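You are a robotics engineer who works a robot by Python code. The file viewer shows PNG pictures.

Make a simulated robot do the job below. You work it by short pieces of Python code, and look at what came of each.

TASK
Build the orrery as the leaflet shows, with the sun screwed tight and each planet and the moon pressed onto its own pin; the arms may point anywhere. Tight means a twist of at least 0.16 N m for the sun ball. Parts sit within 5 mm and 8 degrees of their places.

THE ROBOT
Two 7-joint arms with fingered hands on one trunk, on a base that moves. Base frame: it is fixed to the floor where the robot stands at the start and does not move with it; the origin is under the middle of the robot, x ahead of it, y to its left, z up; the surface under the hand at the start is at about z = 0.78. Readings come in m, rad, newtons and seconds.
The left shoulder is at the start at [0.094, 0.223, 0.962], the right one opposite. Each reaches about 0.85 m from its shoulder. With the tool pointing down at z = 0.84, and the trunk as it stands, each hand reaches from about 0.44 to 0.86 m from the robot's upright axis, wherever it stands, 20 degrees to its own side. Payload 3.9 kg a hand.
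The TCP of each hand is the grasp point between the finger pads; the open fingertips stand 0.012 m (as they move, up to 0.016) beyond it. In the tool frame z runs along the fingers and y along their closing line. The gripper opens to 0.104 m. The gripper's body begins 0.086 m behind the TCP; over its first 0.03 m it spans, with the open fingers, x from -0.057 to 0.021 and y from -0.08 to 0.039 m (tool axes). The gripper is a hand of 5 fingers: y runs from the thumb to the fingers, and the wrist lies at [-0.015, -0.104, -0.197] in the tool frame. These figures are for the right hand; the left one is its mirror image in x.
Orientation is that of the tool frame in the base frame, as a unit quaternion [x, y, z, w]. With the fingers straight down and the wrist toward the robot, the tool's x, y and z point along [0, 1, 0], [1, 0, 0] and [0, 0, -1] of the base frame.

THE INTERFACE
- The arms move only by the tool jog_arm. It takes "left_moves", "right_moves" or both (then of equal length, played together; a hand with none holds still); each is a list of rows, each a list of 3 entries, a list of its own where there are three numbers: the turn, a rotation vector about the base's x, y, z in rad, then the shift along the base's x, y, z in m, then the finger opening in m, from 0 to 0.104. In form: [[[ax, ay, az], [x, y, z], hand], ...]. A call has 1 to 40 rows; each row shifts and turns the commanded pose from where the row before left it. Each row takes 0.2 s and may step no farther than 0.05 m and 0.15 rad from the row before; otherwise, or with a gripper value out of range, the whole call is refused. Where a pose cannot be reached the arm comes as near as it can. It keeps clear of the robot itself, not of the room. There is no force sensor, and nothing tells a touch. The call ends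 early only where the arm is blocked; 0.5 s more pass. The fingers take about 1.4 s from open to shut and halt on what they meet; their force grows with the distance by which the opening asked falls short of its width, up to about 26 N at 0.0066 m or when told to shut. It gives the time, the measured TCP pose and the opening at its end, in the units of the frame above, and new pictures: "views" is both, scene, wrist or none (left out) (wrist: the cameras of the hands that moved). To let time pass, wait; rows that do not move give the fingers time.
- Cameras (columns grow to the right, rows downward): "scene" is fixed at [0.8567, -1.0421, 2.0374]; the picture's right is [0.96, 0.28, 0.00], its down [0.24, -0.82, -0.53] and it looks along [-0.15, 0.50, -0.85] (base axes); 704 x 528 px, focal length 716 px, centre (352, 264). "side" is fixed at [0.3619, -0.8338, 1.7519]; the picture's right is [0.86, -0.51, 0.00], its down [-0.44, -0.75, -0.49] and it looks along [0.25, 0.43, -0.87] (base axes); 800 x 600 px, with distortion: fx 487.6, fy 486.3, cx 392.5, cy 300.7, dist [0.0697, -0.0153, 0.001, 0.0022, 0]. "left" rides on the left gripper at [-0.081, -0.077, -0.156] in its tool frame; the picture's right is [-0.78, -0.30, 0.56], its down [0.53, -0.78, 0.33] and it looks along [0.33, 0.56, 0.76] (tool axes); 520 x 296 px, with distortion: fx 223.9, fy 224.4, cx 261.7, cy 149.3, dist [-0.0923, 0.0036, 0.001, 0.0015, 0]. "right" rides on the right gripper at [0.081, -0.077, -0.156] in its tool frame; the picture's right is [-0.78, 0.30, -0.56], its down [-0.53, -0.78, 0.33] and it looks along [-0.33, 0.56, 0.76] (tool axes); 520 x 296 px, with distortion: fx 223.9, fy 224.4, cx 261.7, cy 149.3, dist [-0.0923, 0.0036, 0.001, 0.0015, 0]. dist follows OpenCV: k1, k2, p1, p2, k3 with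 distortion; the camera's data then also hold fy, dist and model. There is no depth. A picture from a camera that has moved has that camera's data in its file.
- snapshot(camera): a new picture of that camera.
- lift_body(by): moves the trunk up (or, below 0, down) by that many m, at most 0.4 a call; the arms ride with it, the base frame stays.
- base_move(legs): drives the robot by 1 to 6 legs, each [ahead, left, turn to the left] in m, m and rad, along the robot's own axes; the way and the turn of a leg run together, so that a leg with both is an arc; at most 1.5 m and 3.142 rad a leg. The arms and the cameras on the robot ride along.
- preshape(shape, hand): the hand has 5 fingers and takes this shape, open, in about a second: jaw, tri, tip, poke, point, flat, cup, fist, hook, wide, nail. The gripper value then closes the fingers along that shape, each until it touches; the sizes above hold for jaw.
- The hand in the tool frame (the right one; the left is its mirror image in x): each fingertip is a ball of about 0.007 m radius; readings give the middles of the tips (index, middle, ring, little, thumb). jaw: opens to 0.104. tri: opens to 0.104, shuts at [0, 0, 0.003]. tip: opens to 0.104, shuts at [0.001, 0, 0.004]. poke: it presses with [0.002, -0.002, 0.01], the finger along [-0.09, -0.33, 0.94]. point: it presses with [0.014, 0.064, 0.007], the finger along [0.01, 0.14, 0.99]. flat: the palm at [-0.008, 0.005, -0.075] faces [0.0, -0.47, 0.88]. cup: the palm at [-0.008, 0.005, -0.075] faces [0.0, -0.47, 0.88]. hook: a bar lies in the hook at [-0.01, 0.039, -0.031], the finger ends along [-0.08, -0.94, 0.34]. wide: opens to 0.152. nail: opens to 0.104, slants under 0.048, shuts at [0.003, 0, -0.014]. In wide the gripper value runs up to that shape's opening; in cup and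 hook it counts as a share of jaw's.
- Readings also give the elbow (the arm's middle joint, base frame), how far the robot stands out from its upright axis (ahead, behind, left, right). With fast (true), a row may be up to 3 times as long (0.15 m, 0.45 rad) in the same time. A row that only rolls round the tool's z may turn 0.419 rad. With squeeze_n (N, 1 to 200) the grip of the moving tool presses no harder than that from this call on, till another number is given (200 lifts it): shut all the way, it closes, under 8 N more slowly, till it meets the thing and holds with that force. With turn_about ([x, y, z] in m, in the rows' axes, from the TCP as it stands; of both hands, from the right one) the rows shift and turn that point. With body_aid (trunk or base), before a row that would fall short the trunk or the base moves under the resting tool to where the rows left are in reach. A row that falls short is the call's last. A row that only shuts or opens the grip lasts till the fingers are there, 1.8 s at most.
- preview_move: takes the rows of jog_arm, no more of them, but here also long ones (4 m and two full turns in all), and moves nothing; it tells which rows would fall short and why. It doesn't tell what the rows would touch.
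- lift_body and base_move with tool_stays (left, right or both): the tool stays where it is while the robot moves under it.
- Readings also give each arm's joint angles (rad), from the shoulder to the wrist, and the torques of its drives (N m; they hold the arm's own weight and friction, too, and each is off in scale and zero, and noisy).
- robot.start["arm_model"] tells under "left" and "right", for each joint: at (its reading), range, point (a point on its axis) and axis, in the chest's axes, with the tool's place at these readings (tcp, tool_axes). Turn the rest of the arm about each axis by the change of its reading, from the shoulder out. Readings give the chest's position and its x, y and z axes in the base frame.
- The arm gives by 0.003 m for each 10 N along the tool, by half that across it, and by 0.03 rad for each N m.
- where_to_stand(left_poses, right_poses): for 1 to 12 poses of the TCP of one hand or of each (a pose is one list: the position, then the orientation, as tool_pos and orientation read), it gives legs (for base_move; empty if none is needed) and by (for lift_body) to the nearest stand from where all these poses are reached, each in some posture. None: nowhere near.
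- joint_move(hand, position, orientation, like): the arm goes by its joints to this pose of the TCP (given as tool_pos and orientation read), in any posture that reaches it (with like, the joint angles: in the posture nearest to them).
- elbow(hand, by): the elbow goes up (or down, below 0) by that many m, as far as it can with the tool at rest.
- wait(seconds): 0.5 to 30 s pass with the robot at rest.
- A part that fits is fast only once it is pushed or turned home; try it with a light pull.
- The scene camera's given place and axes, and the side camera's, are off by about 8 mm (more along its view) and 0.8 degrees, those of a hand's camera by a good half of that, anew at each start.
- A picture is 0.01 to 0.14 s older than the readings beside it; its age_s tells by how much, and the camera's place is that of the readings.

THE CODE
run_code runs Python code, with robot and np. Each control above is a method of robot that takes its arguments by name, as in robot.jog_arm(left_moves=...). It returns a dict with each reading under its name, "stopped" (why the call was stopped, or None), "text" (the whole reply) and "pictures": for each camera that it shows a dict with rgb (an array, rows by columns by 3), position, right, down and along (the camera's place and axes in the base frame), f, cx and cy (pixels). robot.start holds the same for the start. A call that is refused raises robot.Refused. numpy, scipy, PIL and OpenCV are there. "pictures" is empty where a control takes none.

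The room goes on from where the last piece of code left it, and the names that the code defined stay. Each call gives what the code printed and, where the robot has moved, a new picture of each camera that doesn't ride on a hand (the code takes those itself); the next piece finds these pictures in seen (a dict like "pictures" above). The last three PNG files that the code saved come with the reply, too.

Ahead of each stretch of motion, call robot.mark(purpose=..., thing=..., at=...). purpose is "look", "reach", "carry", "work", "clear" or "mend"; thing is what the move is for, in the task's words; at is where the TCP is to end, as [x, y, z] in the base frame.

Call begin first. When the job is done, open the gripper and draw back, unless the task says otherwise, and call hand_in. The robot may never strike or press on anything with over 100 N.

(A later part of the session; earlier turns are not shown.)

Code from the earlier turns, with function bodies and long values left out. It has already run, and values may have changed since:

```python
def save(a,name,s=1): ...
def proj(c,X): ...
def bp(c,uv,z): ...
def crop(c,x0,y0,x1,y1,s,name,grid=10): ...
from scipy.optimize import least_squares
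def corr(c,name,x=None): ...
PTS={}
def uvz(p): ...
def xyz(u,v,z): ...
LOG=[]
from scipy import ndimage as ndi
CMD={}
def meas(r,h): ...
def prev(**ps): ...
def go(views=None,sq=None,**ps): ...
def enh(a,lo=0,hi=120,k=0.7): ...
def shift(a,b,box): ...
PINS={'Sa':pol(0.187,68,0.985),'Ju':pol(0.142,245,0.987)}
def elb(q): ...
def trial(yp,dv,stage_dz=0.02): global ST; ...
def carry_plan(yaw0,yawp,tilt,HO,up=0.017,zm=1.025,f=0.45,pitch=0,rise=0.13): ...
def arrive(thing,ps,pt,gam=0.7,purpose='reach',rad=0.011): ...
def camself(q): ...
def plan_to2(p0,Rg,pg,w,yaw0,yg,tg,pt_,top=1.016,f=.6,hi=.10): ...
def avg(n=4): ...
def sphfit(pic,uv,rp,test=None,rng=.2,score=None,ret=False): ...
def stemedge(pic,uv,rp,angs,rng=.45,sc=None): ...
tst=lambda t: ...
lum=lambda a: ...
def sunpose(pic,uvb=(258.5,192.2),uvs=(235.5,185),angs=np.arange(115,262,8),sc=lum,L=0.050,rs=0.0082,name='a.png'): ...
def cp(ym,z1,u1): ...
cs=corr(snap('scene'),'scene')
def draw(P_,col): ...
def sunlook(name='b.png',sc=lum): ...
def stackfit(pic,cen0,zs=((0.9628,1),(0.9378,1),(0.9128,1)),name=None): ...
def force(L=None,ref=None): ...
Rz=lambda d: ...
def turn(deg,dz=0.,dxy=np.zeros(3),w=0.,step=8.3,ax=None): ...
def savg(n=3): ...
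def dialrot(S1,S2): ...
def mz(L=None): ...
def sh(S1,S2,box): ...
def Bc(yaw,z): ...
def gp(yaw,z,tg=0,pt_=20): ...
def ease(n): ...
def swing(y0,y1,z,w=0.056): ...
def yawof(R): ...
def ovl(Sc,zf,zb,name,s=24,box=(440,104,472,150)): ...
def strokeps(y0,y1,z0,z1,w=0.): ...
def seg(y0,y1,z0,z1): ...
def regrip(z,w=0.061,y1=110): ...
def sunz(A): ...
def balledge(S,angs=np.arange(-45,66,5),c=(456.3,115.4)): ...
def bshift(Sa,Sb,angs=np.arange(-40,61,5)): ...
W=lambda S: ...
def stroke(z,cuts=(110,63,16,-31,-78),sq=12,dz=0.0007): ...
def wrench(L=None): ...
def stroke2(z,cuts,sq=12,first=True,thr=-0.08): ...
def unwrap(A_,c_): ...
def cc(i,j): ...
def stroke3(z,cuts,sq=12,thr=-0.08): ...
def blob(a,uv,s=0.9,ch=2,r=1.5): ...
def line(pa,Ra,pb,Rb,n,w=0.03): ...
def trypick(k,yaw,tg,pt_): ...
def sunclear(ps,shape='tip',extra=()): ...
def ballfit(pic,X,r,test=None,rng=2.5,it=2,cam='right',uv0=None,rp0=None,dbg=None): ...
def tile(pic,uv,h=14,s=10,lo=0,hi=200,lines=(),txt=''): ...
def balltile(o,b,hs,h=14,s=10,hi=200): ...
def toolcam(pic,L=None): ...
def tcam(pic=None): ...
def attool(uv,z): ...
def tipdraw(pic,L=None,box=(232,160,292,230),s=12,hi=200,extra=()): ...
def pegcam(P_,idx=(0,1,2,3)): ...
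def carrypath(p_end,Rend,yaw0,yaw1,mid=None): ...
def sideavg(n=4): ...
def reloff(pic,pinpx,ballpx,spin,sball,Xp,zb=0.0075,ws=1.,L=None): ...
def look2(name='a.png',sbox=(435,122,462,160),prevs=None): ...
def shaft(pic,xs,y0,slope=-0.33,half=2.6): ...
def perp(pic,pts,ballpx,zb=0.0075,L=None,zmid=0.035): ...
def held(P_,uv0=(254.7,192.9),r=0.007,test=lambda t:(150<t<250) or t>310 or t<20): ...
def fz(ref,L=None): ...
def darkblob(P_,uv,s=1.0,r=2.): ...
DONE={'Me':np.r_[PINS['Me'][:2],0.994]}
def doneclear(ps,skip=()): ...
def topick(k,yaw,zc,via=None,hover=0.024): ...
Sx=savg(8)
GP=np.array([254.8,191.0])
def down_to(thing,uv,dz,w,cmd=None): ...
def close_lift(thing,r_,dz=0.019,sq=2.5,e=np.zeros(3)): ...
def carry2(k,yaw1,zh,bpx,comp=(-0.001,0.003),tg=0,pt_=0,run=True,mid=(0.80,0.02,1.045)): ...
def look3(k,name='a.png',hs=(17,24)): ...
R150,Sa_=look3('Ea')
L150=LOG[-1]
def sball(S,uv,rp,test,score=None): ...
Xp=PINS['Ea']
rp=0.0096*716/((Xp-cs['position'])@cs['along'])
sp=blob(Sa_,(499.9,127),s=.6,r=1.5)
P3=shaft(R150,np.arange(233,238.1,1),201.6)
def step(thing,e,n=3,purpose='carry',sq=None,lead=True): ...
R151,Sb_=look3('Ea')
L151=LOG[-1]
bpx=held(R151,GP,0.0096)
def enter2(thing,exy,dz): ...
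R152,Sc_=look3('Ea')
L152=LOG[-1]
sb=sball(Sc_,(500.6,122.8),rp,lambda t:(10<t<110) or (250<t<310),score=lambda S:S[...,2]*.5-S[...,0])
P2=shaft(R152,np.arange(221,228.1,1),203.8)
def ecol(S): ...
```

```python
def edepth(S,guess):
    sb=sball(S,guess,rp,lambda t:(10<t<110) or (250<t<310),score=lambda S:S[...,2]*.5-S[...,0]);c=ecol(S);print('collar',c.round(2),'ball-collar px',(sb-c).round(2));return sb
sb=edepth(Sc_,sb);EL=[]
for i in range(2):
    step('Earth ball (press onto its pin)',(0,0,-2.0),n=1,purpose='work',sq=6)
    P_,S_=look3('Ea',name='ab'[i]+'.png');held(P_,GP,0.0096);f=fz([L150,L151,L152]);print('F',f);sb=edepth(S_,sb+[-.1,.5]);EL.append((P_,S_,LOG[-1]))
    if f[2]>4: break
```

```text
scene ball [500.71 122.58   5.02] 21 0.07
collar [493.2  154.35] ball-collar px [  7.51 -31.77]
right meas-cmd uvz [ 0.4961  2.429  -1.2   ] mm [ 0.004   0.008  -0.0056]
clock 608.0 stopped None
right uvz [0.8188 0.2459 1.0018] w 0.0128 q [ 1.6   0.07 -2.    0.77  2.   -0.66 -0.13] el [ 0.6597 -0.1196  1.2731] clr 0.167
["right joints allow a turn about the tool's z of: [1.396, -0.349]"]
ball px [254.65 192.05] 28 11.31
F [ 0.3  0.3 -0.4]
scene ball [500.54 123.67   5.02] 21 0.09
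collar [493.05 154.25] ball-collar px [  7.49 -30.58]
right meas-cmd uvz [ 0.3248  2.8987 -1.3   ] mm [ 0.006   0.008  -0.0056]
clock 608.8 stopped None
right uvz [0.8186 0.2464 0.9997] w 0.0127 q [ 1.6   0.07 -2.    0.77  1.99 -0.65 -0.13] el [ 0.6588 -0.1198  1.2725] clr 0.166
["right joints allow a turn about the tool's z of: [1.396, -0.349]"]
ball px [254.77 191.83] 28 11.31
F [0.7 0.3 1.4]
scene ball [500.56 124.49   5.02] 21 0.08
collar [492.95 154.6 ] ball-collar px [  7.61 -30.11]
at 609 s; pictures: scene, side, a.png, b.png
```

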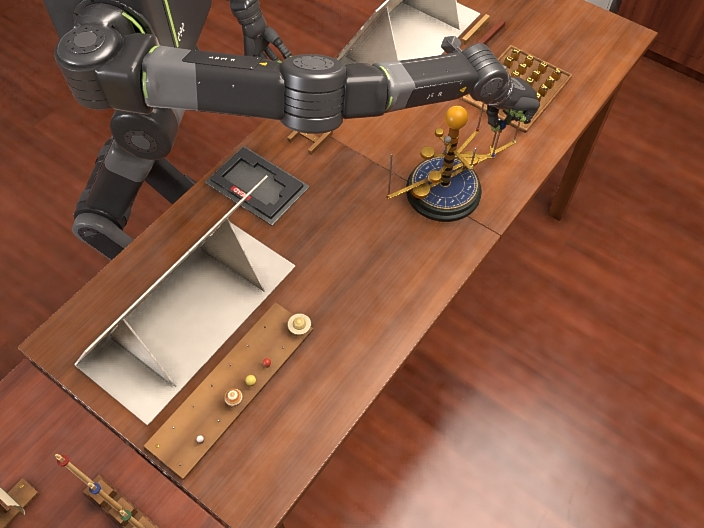

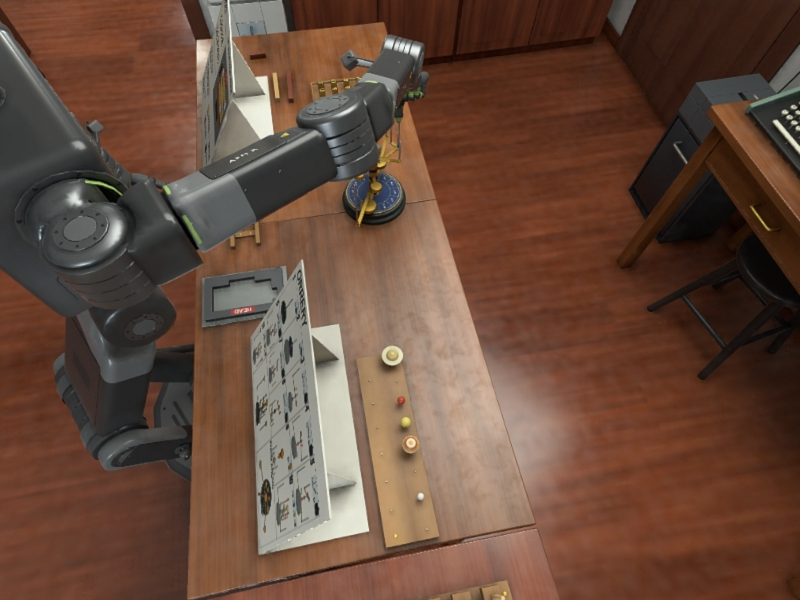

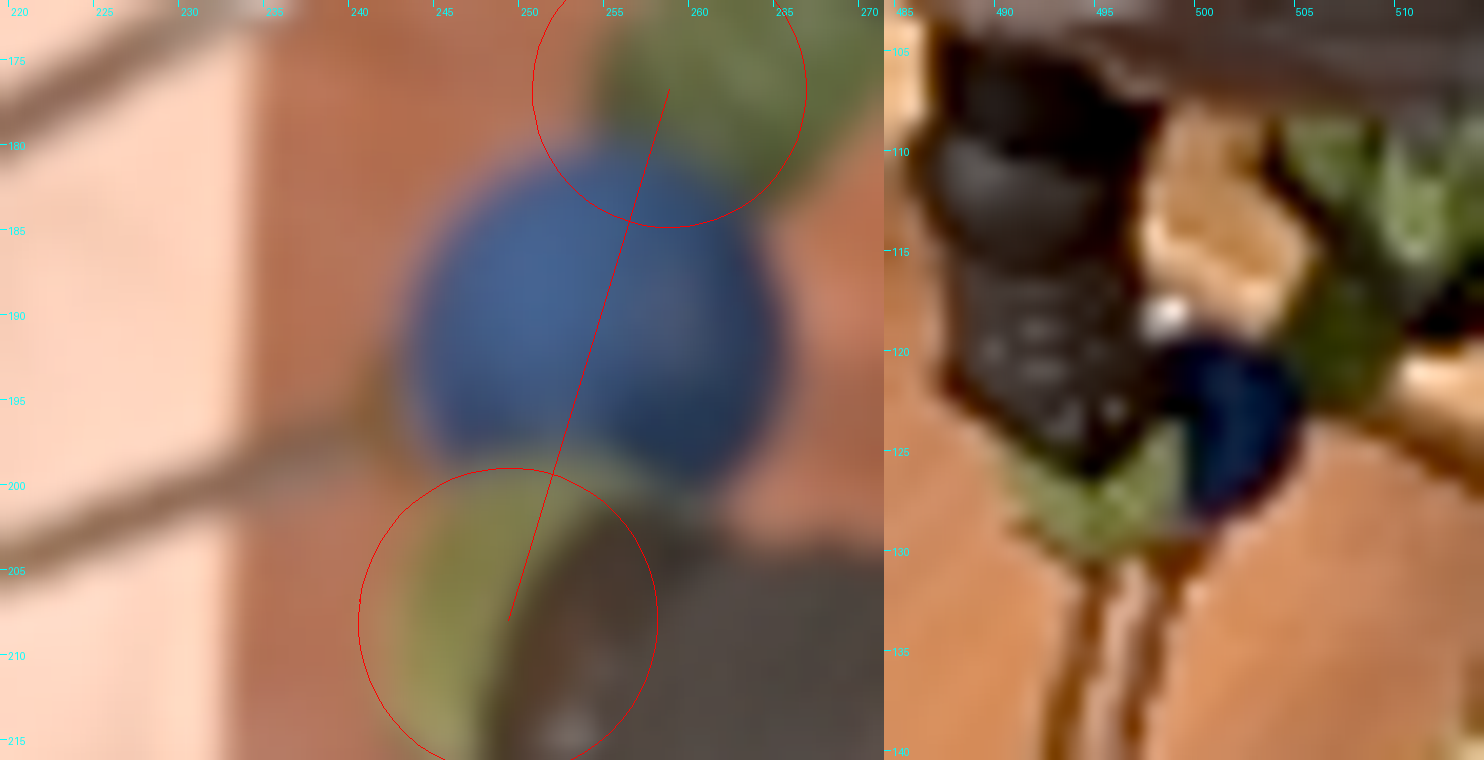

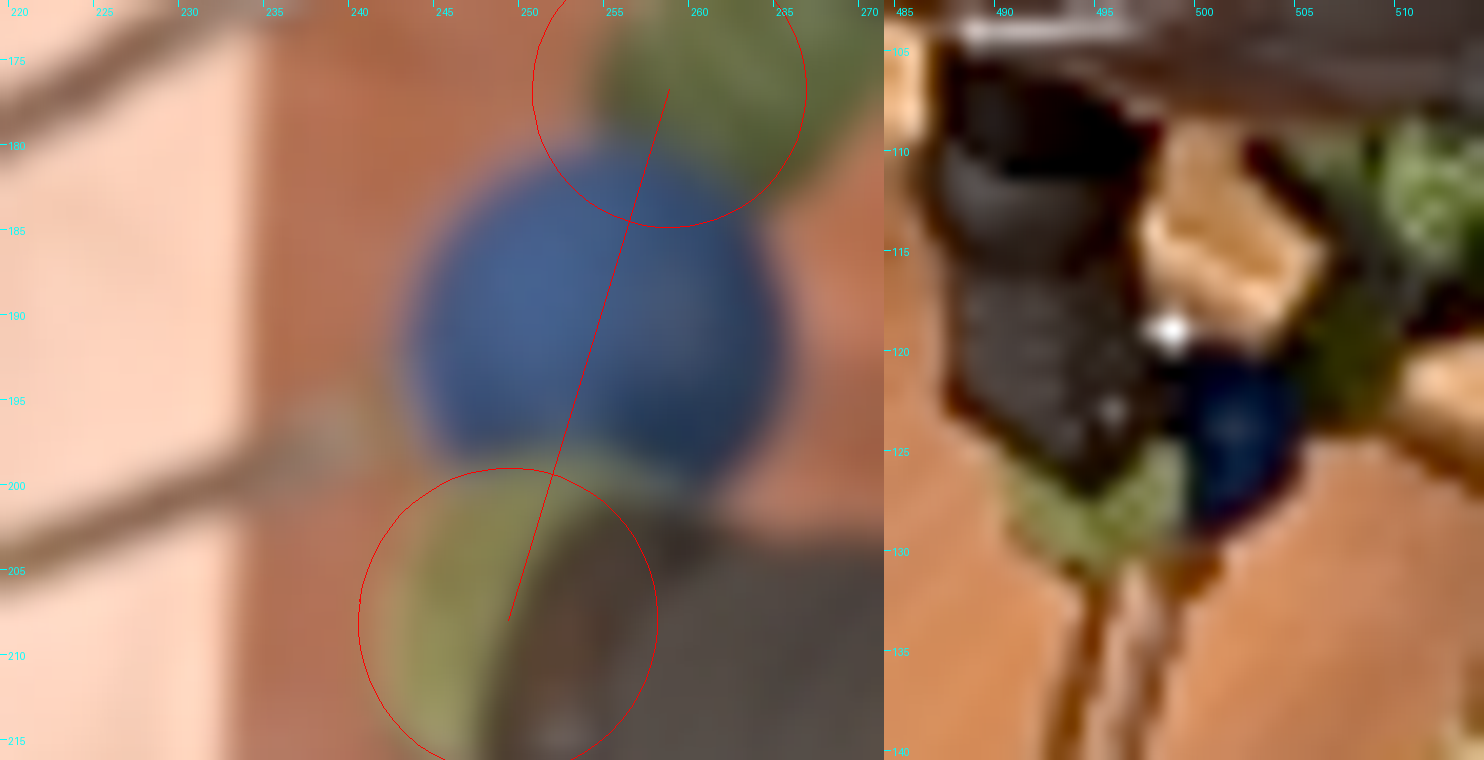

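```python
for i in range(2):
    step('Earth ball (press onto its pin)',(0.3,0.2,-2.2),n=1,purpose='work',sq=8)
    P_,S_=look3('Ea',name='ab'[i]+'.png');held(P_,GP,0.0096);f=fz([L150,L151,L152]);print('F',f);sb=edepth(S_,sb+[0,.4]);EL.append((P_,S_,LOG[-1]))
    print('dial shift',shift(W(Sx),W(S_),(412,172,478,218)).round(2),'sun',shift(W(Sx),W(S_),(444,104,470,128)).round(2))
    if f[2]>6: break
```

```text
right meas-cmd uvz [-0.164   3.8007  1.3   ] mm [ 0.006   0.008  -0.0056]
clock 609.4 stopped None
right uvz [0.8184 0.2475 1.0001] w 0.0149 q [ 1.6   0.06 -2.    0.76  1.99 -0.65 -0.13] el [ 0.6559 -0.1182  1.2712] clr 0.166
["right joints allow a turn about the tool's z of: [1.396, -0.349]"]
ball px [255.27 190.7 ] 23 11.39
F [1.5 0.7 2.4]
scene ball [501.14 124.28   4.97] 19 0.09
collar [493.05 154.8 ] ball-collar px [  8.09 -30.52]
dial shift [-0.02 -0.02] sun [-0.42 -0.46]
right meas-cmd uvz [1.048  3.8326 1.3   ] mm [ 0.008   0.006  -0.0081]
clock 610.0 stopped None
right uvz [0.8199 0.2477 0.9979] w 0.0149 q [ 1.59  0.06 -2.    0.76  1.99 -0.65 -0.13] el [ 0.655  -0.1162  1.2697] clr 0.165
["right joints allow a turn about the tool's z of: [1.396, -0.349]"]
ball px [255.71 190.11] 28 11.33
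F [1.6 0.8 5.1]
scene ball [501.17 124.46   5.02] 21 0.08
collar [493.05 154.8 ] ball-collar px [  8.12 -30.34]
dial shift [-0.01 -0.02] sun [-0.44 -0.46]
at 610 s; pictures: scene, side, a.png, b.png
```

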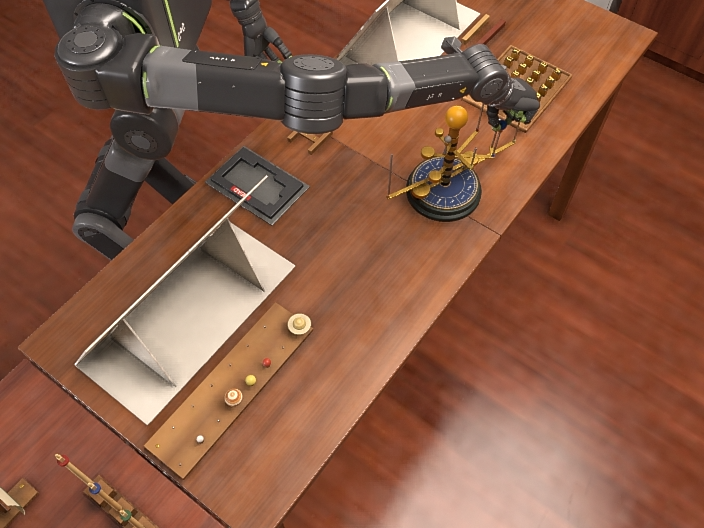

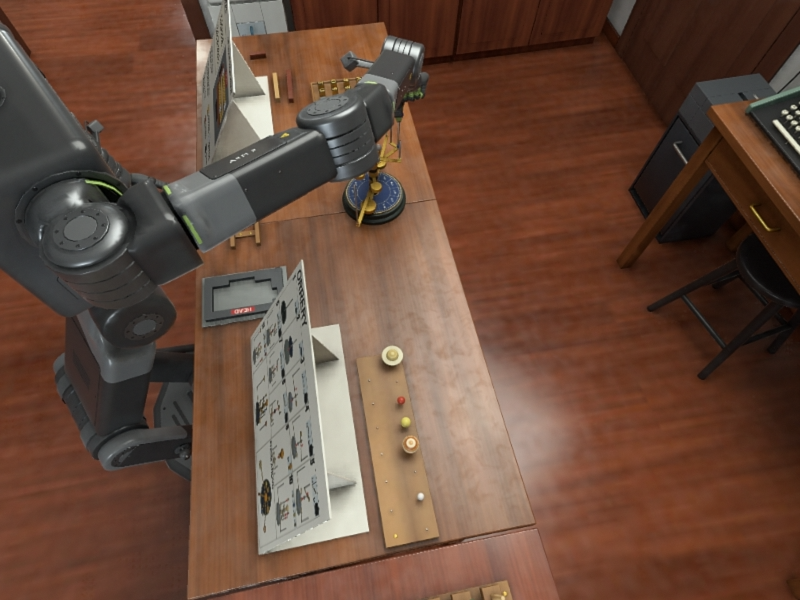

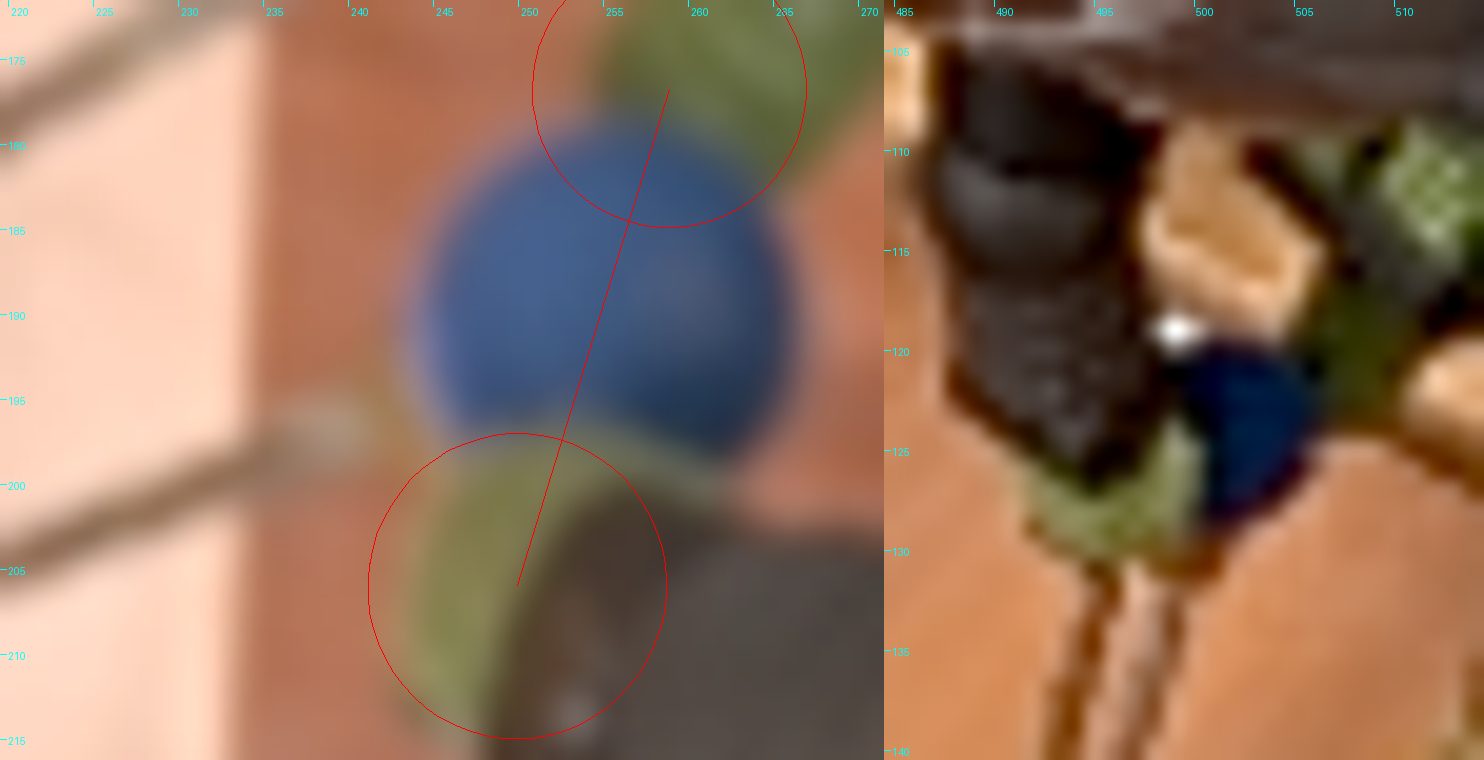

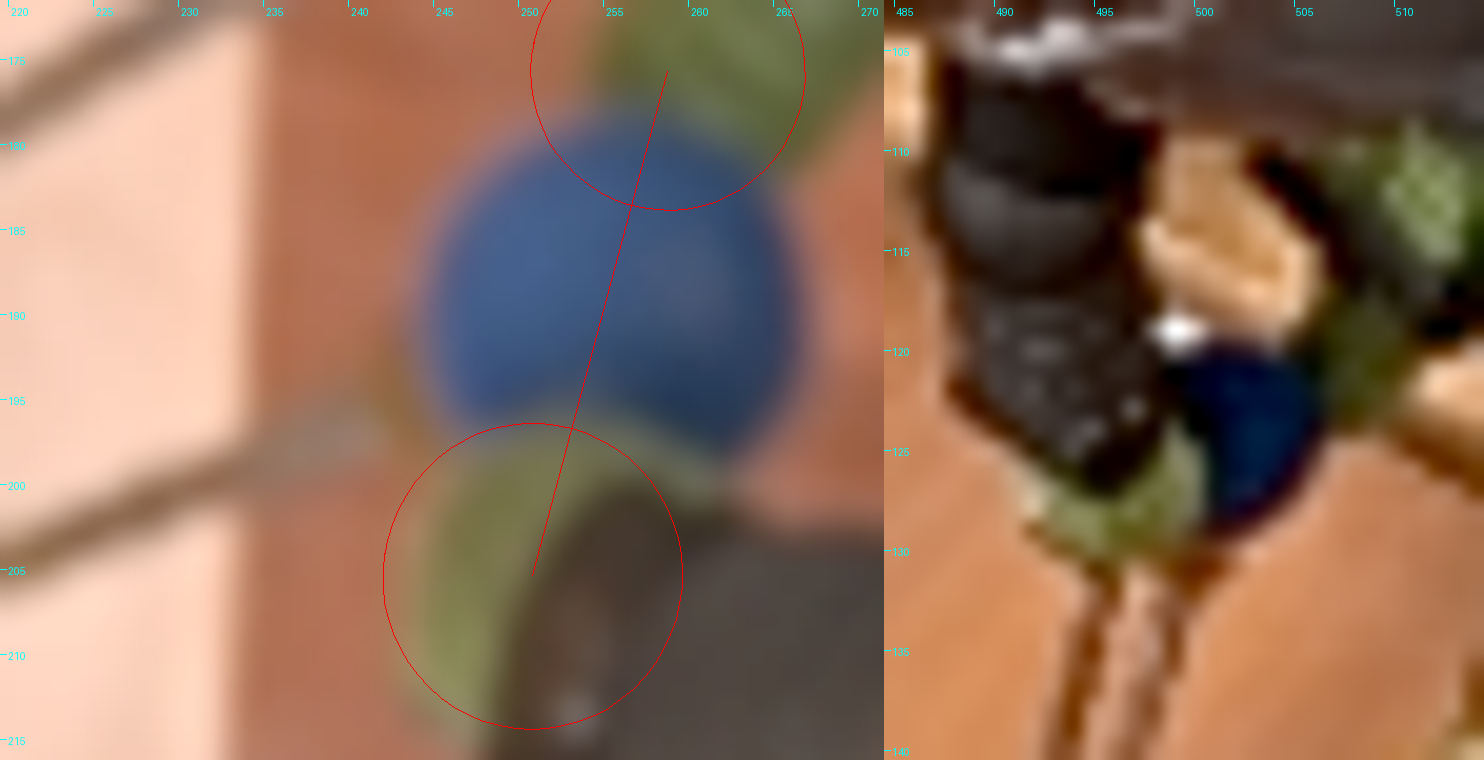

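```python
step('Earth ball (light pull to try the fit)',(-0.6,-0.4,8.6),n=3,purpose='work',sq=6)
P_,S_=look3('Ea');held(P_,GP,0.0096);f=fz([L150,L151,L152]);print('F',f,force(ref=L152).round(2));sb=edepth(S_,(500.5,123.));EL.append((P_,S_,LOG[-1]))
```

```text
right meas-cmd uvz [-0.324   2.3429 -2.1   ] mm [ 0.004   0.008  -0.0037]
clock 611.0 stopped None
right uvz [0.818  0.2458 1.0031] w 0.0131 q [ 1.61  0.07 -2.    0.78  1.99 -0.66 -0.12] el [ 0.6584 -0.1193  1.2748] clr 0.168
["right joints allow a turn about the tool's z of: [1.396, -0.349]"]
ball px [254.19 191.79] 26 11.29
F [-0.1  0.3 -1.3] [ 1.04  0.63 -0.02 -0.09  0.    0.13  0.05]
scene ball [500.12 123.4    5.02] 21 0.11
collar [493.15 154.15] ball-collar px [  6.97 -30.75]
at 611 s; pictures: scene, side, a.png
```

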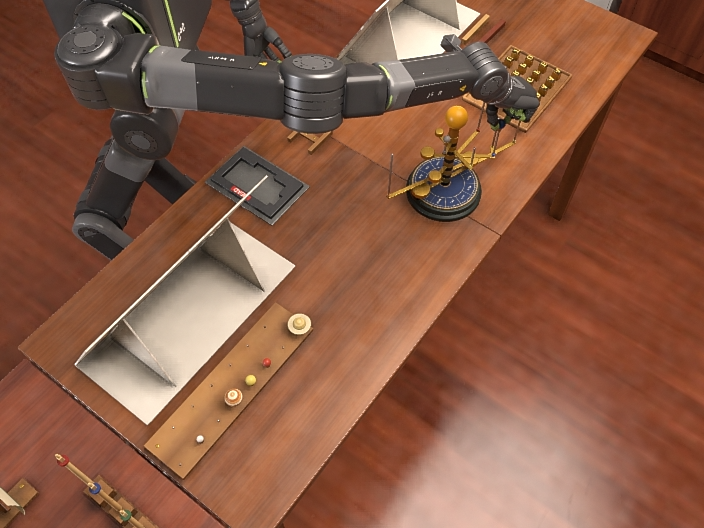

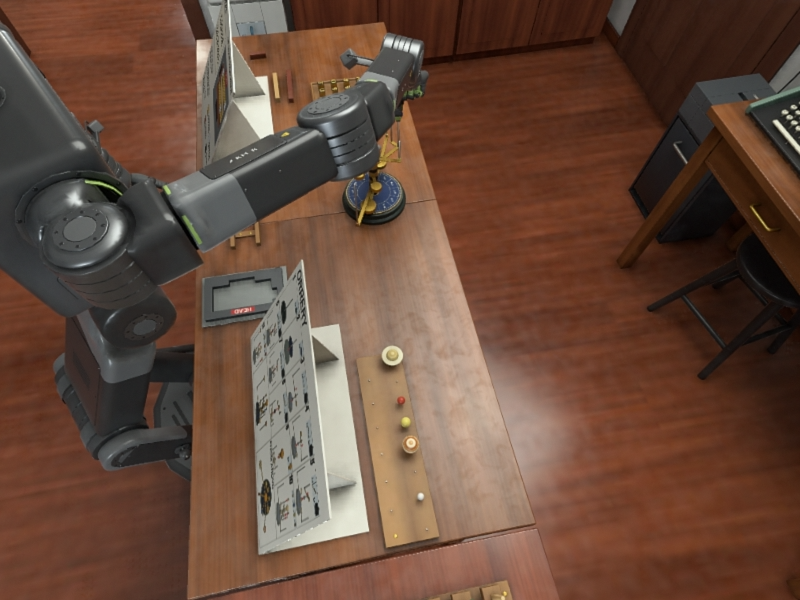

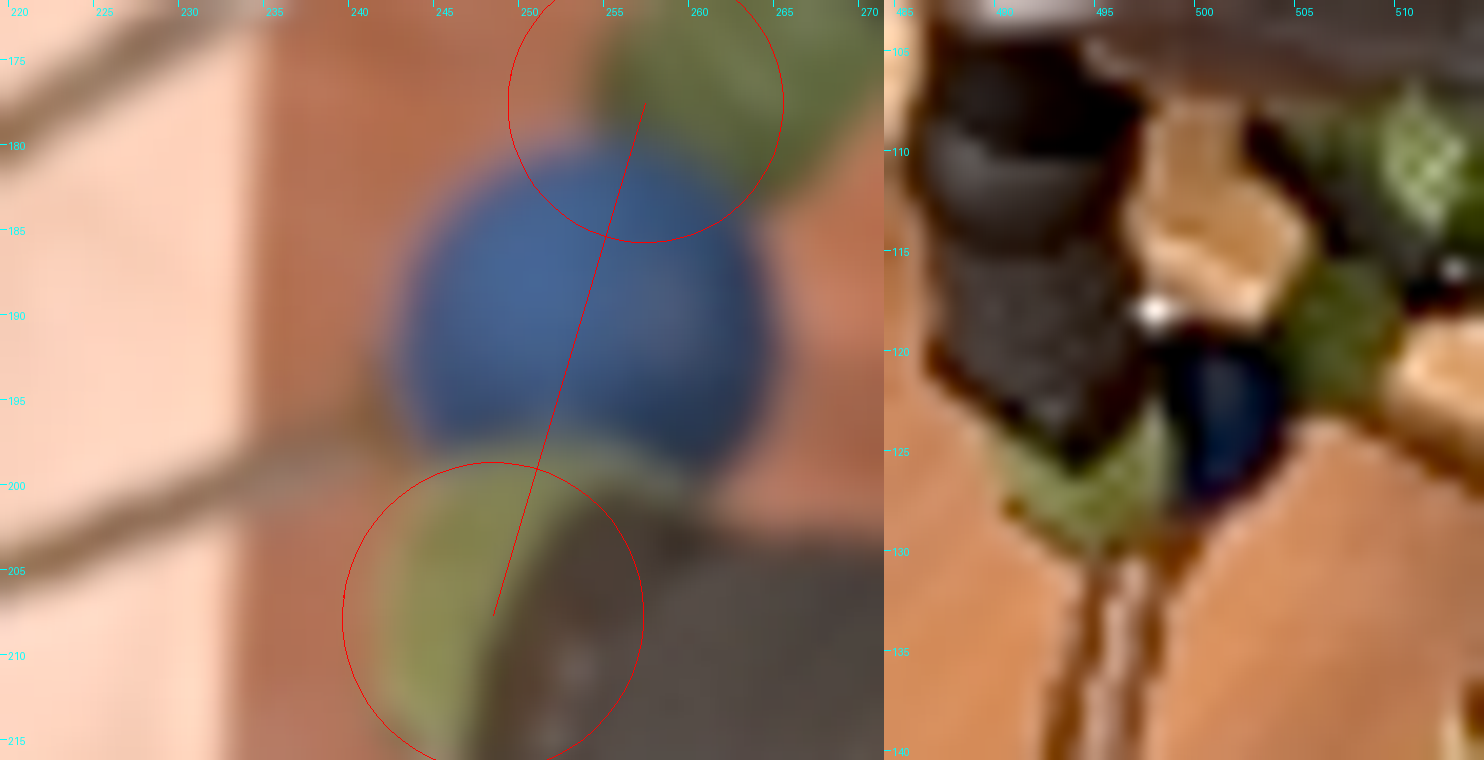

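```python
step('Earth ball (light pull to try the fit)',(-0.2,-0.1,2.5),n=1,purpose='work',sq=6)
P_,S_=look3('Ea');held(P_,GP,0.0096);f=fz([L150,L151,L152]);print('F',f,force(ref=L152).round(2));sb=edepth(S_,(500.1,123.));EL.append((P_,S_,LOG[-1]))
for P_,S_,L_ in EL:
    b_=sball(S_,(500.6,123.8),rp,lambda t:(10<t<110) or (250<t<310),score=lambda S:S[...,2]*.5-S[...,0]);m_=blob(S_,(498.5,118.3),s=.6,r=1.5);print('   ',m_.round(2),(b_-m_).round(2),fz([L150,L151,L152],L_))
```

```text
right meas-cmd uvz [-1.4217  1.3312 -1.2   ] mm [ 0.004   0.006  -0.0081]
clock 611.6 stopped None
right uvz [0.8167 0.2447 1.0065] w 0.0136 q [ 1.61  0.08 -2.    0.78  1.98 -0.66 -0.11] el [ 0.6593 -0.1223  1.277 ] clr 0.169
["right joints allow a turn about the tool's z of: [1.396, -0.349]"]
ball px [252.92 191.84] 28 11.17
F [ 0.1  0.7 -3.3] [ 1.72  0.7   1.22 -0.52  0.06  0.2   0.04]
scene ball [499.64 122.69   4.98] 21 0.08
collar [493.45 154.15] ball-collar px [  6.19 -31.46]
scene ball [500.54 123.67   5.02] 21 0.12
    [498.8  118.15] [1.74 5.52] [ 0.3  0.3 -0.4]
scene ball [500.57 124.48   5.02] 21 0.08
    [498.9 119. ] [1.67 5.48] [0.7 0.3 1.4]
scene ball [501.16 124.33   4.99] 21 0.13
    [499.1 119. ] [2.06 5.33] [1.5 0.7 2.4]
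scene ball [501.18 124.48   5.06] 21 0.1
    [499.15 119.05] [2.03 5.43] [1.6 0.8 5.1]
scene ball [500.08 123.39   5.01] 21 0.09
    [498.05 118.  ] [2.03 5.39] [-0.1  0.3 -1.3]
scene ball [499.67 122.7    4.96] 21 0.08
    [499.95 116.8 ] [-0.28  5.9 ] [ 0.1  0.7 -3.3]
at 612 s; pictures: scene, side, a.png
```

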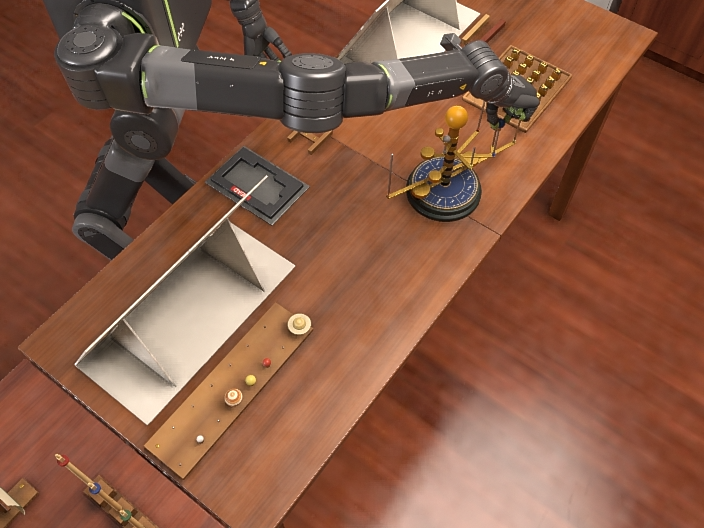

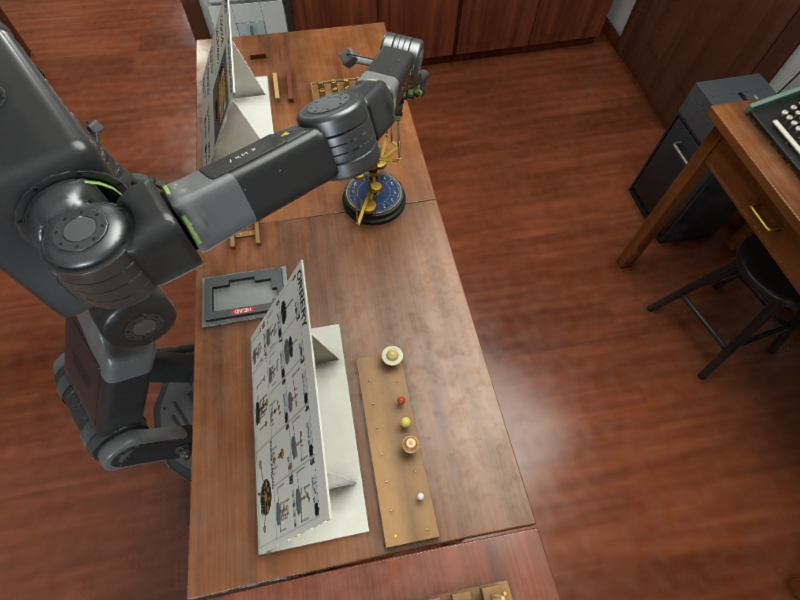

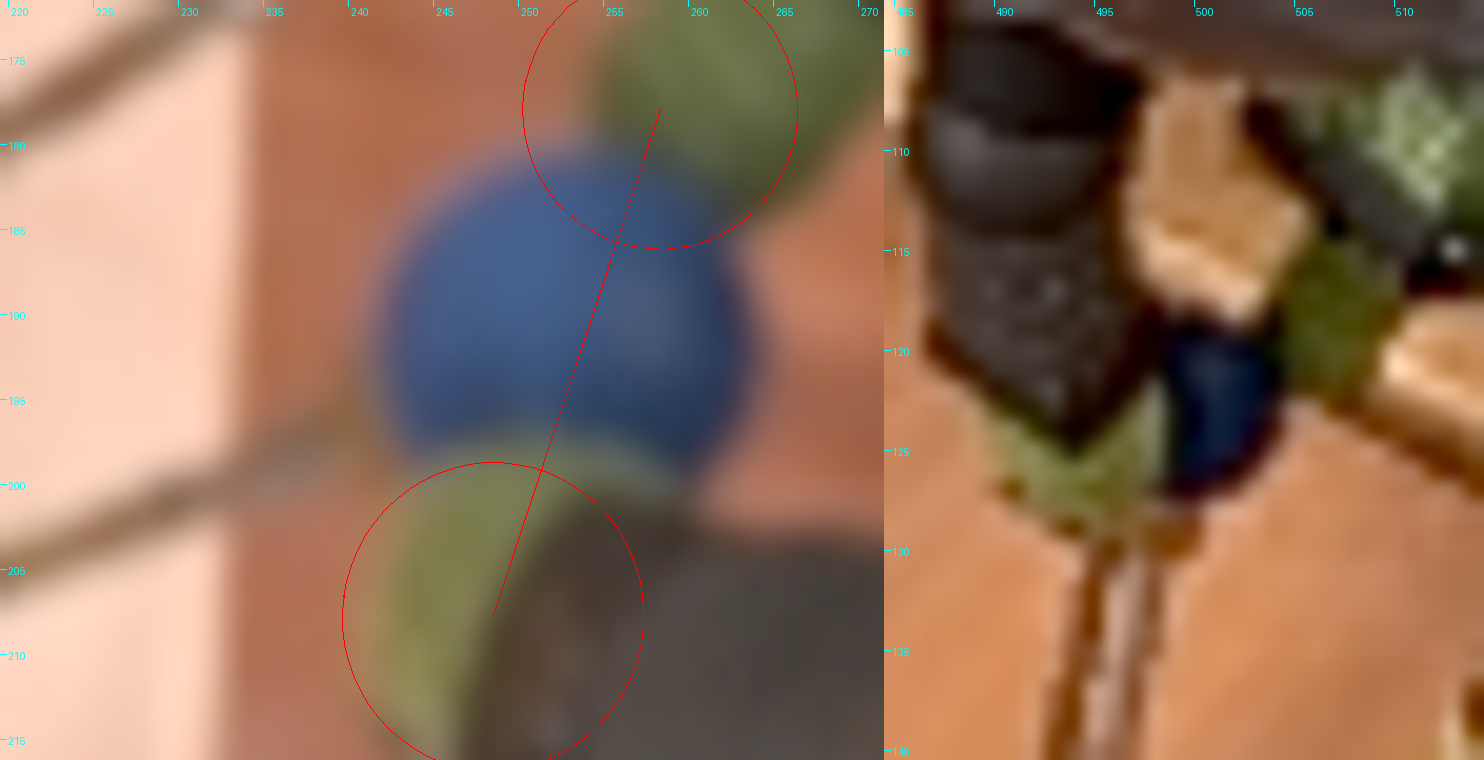

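```python
step('Earth ball (press onto its pin)',(0.3,0.2,-6.2),n=2,purpose='work',sq=6)
P_,S_=look3('Ea');held(P_,GP,0.0096);f=fz([L150,L151,L152]);EL.append((P_,S_,LOG[-1]))
b_=sball(S_,(500.6,123.8),rp,lambda t:(10<t<110) or (250<t<310),score=lambda S:S[...,2]*.5-S[...,0]);m_=blob(S_,(498.5,118.3),s=.6,r=1.5);print('   ',m_.round(2),(b_-m_).round(2),f)
```

```text
right meas-cmd uvz [0.4303 2.235  0.8   ] mm [ 0.006   0.004  -0.0056]
clock 612.2 stopped None
right uvz [0.8188 0.2458 1.0023] w 0.0139 q [ 1.6   0.07 -1.99  0.77  1.98 -0.66 -0.12] el [ 0.6601 -0.1175  1.2718] clr 0.166
["right joints allow a turn about the tool's z of: [1.396, -0.349]"]
ball px [253.41 191.6 ] 28 11.37
scene ball [500.59 124.16   5.02] 21 0.08
    [499.35 116.8 ] [1.24 7.36] [1.3 0.4 2.9]
at 612 s; pictures: scene, side, a.png
```

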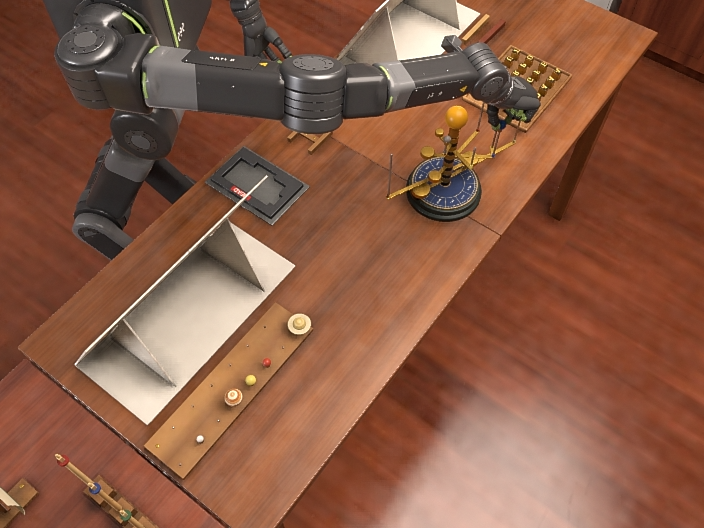

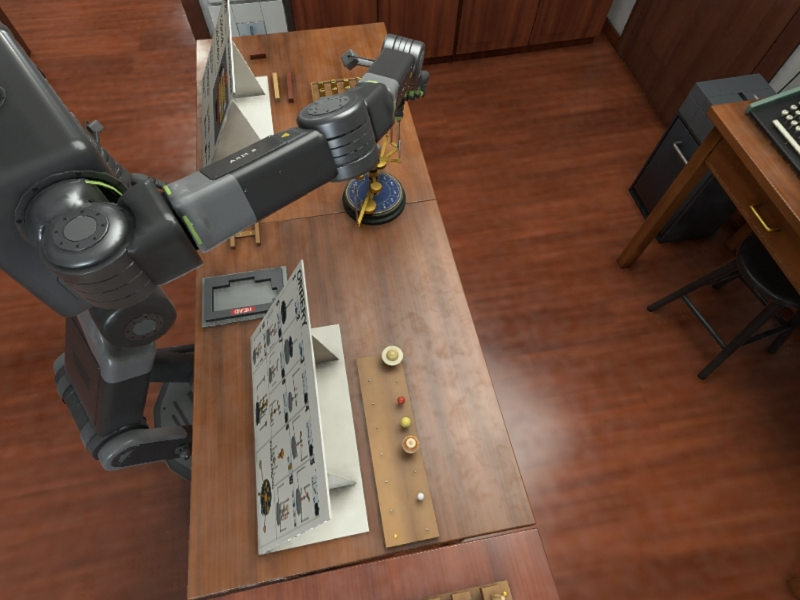

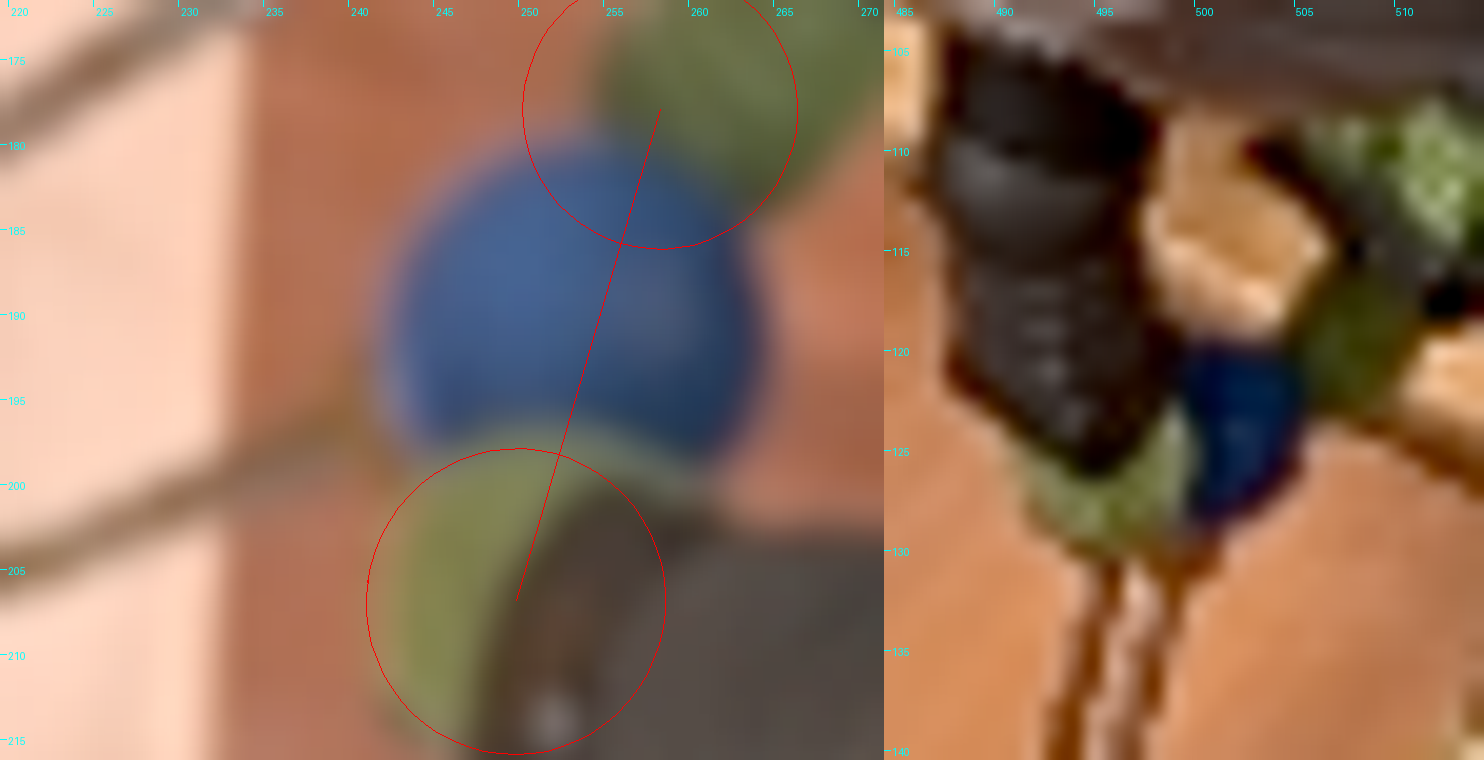

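```python
DONE['Ea']=np.r_[PINS['Ea'][:2]+xyz(.002,0,0)[:2],0.9965]
def letgo(thing,w,dz=0.0012):
    p0,Rc,_=CMD['right'];robot.mark(purpose='clear',thing=thing,at=(p0+[0,0,.03]).tolist())
    ps=[(p0+[0,0,dz],Rc,0.0),(p0+[0,0,dz],Rc,w),(p0+[0,0,.006],Rc,w),(p0+[0,0,.016],Rc,w),(p0+[0,0,.028],Rc,w)];return ps
def leave_to(thing,w,k,yaw,zc,nxt,via=None):
    ps1=letgo(thing,w);sv=CMD['right'];CMD['right']=list(ps1[-1]);ps2=topick(k,yaw,zc,via=via);CMD['right']=sv;return ps1,ps2
ps1,ps2=leave_to('Earth ball',0.031,'bVe',147,0.8145,'Venus ball',via=[(xyz(0.82,0.13,1.055),None,None)])
prev(right=ps1+ps2)
r=go(right=ps1,sq=2.5);R153,Se_=look3('Ea','c.png')
b_=sball(Se_,(500.6,123.8),rp,lambda t:(10<t<170) or (250<t<310),score=lambda S:S[...,2]*.5-S[...,0]);m_=blob(Se_,(498.2,118.0),s=.6,r=1.);print('   ',m_.round(2),(b_-m_).round(2))
```

```text
20 cl 0.104 q6 0.61 cam 0.088 [ 1.37  1.32 -2.18  1.26  2.34 -1.27 -2.5 ] pins 0.042 done 0.027 (0.0203, 'bVe', 0, 19)
every row is in reach
right fingertips at the last pose, as now bent (base frame): [[0.524, -0.606, 0.833], [0.54, -0.612, 0.896], [0.555, -0.603, 0.903], [0.566, -0.597, 0.908], [0.54, -0.628, 0.834]]
right meas-cmd uvz [-2.5937  1.7712 -0.9   ] mm [ 0.004   0.006  -0.0062]
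clock 614.4 stopped None
right uvz [0.8158 0.2454 1.0286] w 0.0324 q [ 1.64  0.08 -1.97  0.8   1.97 -0.7  -0.1 ] el [ 0.6614 -0.1207  1.2891] clr 0.176
["right joints allow a turn about the tool's z of: [1.396, -0.349]"]
scene ball [500.44 123.8    5.31] 29 0.06
    [498.9  118.95] [1.54 4.85]
at 614 s; pictures: scene, side, c.png
```

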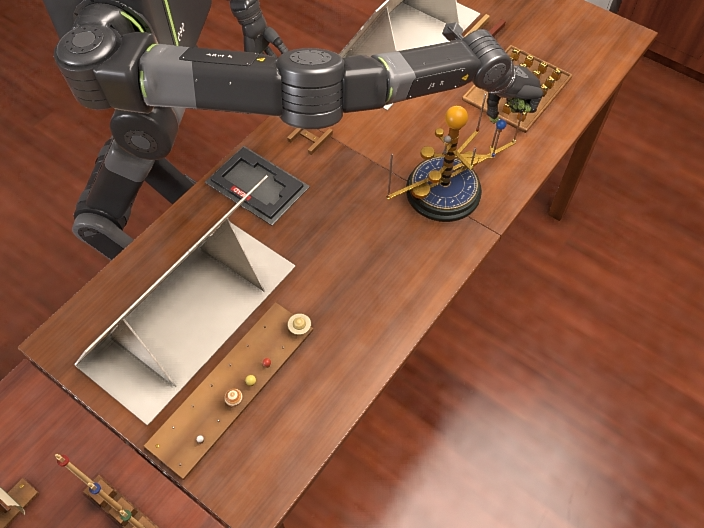

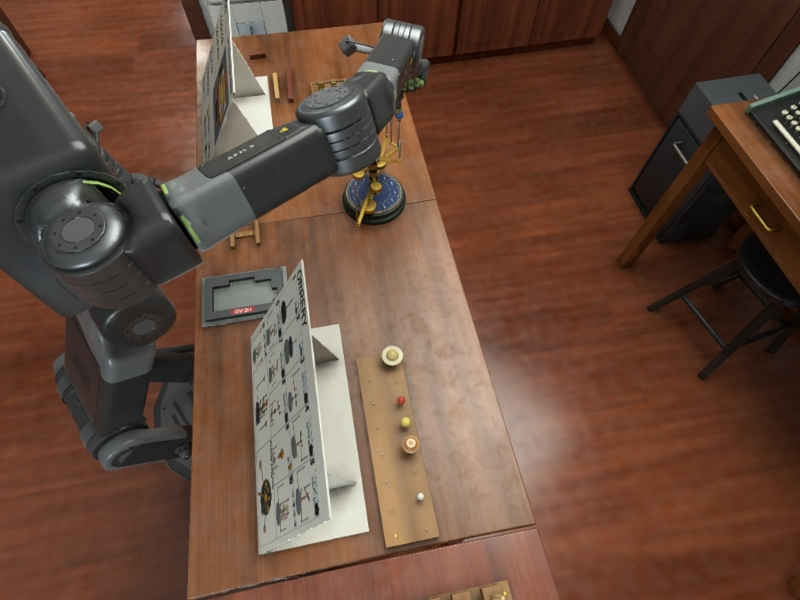

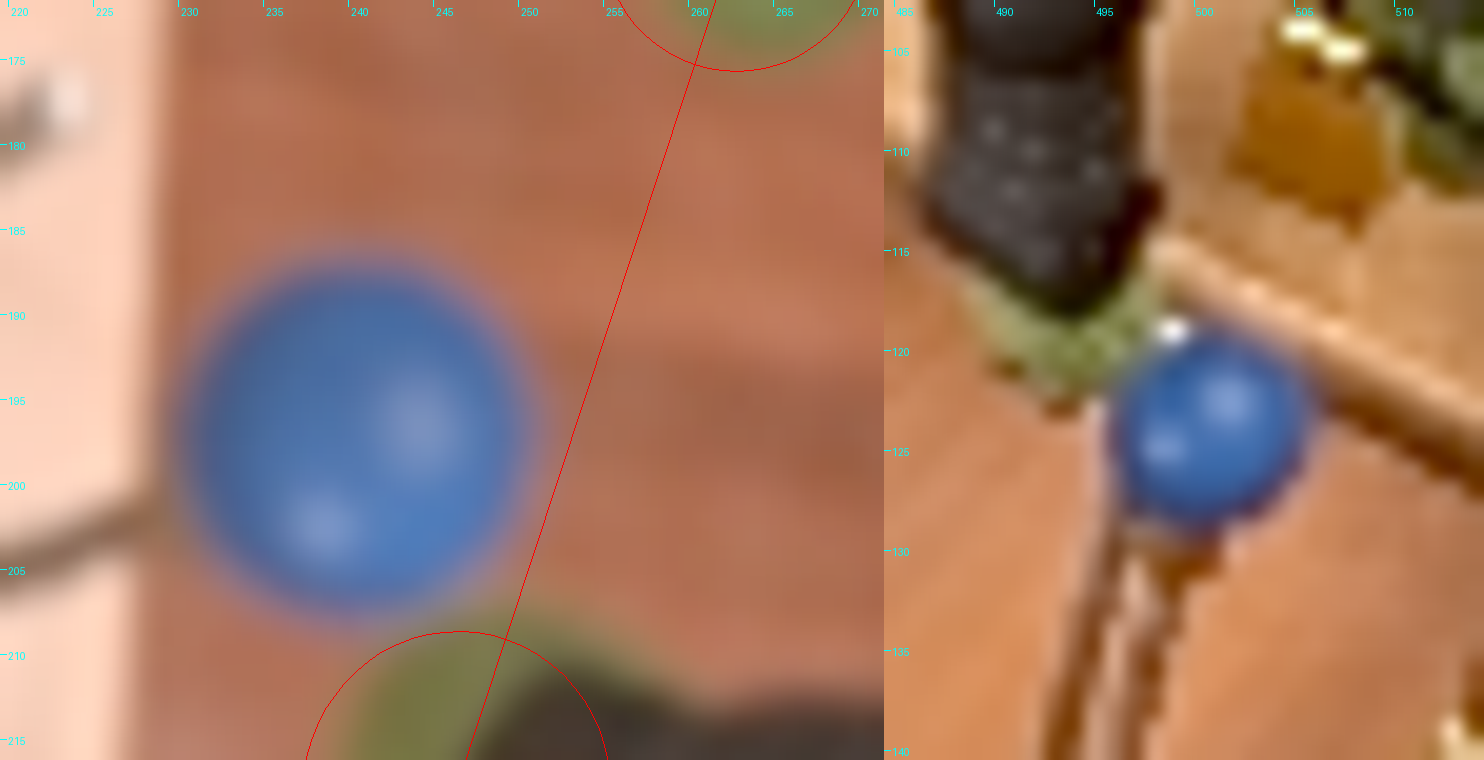

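```python
def whitetip(P_,uv,r=3): return blob(P_['rgb'],uv,s=1.0,ch=2,r=r)
ims=[]
seq=[('hover',R150,L150),('free',R152,L152)]+[(f'EL{i}',P_,L_) for i,(P_,S_,L_) in enumerate(EL)]+[('rest',R153,LOG[-1])]
for nm,P_,L_ in seq:
    c=corr(P_,'right');m0=proj(c,PINS['Mo']+xyz(0,0,-.002))[0];m=whitetip(P_,m0);M=bp(c,m,0.9865)
    o=ballfit(P_,meas(L_,'right')[0],0.0096,rng=2.5,uv0=(240.3,197.3) if nm=='rest' else GP,test=lambda t:(150<t<250) or t>310 or t<20)
    B=bp(c,o['uv'],0.9955);d=uvz(B-M)*1000;print(nm,m.round(2),o['uv'].round(2),'ball-moon uv',d[:2].round(2),'along sight',(d[0]*.914+d[1]*.407).round(2));ims.append(tile(P_,m,8,10,hi=250,txt=nm))
save(np.hstack(ims),'a.png')
```

```text
hover [229.39 179.79] [254.62 191.65] ball-moon uv [ 22.75 -10.09] along sight 16.69
free [233.94 170.6 ] [254.63 191.63] ball-moon uv [ 16.1  -18.37] along sight 7.24
EL0 [235.1  170.18] [254.65 192.05] ball-moon uv [ 14.85 -19.2 ] along sight 5.76
EL1 [235.19 169.35] [254.77 191.83] ball-moon uv [ 14.79 -19.72] along sight 5.5
EL2 [236.12 169.19] [255.27 190.7 ] ball-moon uv [ 13.99 -18.66] along sight 5.19
EL3 [236.13 168.86] [255.71 190.11] ball-moon uv [ 14.34 -18.47] along sight 5.59
EL4 [235.02 169.95] [254.19 191.79] ball-moon uv [ 14.6  -19.33] along sight 5.48
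EL5 [234.13 170.18] [252.92 191.84] ball-moon uv [ 14.48 -19.35] along sight 5.36
EL6 [234.22 169.9 ] [253.41 191.6 ] ball-moon uv [ 14.42 -19.12] along sight 5.4
rest [224.27 177.32] [240.4  197.32] ball-moon uv [ 13.64 -19.36] along sight 4.58
at 614 s; pictures: a.png
```

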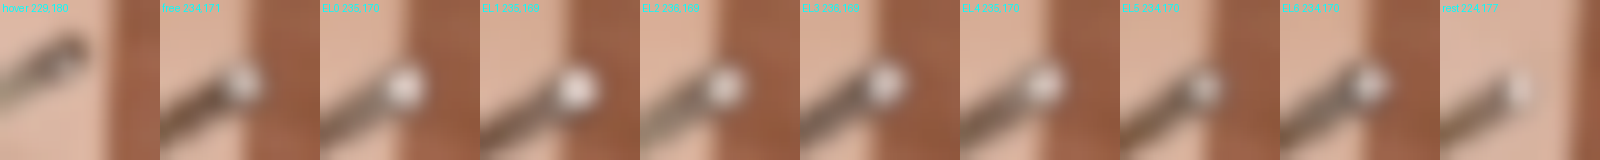

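```python
pic=arrive('Venus ball',ps2,PTS['bVe'],rad=0.0095);R154=avg(6);L154=LOG[-1];Sx=savg(8)
crop(enh(Sx,20,230),425,95,510,180,12,'c.png')
print(pegcam(R154,(2,3,4,5)),corr(R154,'right')['position'][2],CMD['right'][0][2])
o=ballfit(R154,PTS['bVe'],0.0095,rng=3.5);print(o['uv'],o['n'],o['al']*224)
```

```text
20 cl 0.104 minq6 0.62 [ 1.37  1.32 -2.17  1.26  2.34 -1.27 -2.5 ]
right meas-cmd uvz [ 1.6401  2.8831 -1.    ] mm [-0.0022  0.0059 -0.0087]
clock 619.6 stopped None
right uvz [ 0.7122 -0.3949  0.8375] w 0.0324 q [ 1.3   1.32 -2.08  1.27  2.31 -1.27 -2.46] el [ 0.593  -0.5018  1.2375] clr 0.103
["right joints allow a turn about the tool's z of: [2.094, -1.222]"]
[-0.52 -0.04 -0.43  0.68 -0.3   0.28 -0.14] tcp2 [ 0.7118 -0.3951  0.837 ]
(array([ 0.7346, -0.5011,  0.9893]), array([ 0.9667, -0.6429,  0.0163]), array([ 0. , -0.3,  0.1,  0.1, -0.1, -0.1,  0. ,  0.2])) 0.9893005681285835 0.8385
[239.661  194.0598] 43 9.951123564190517
at 620 s; pictures: scene, side, a.png, b.png, c.png
```

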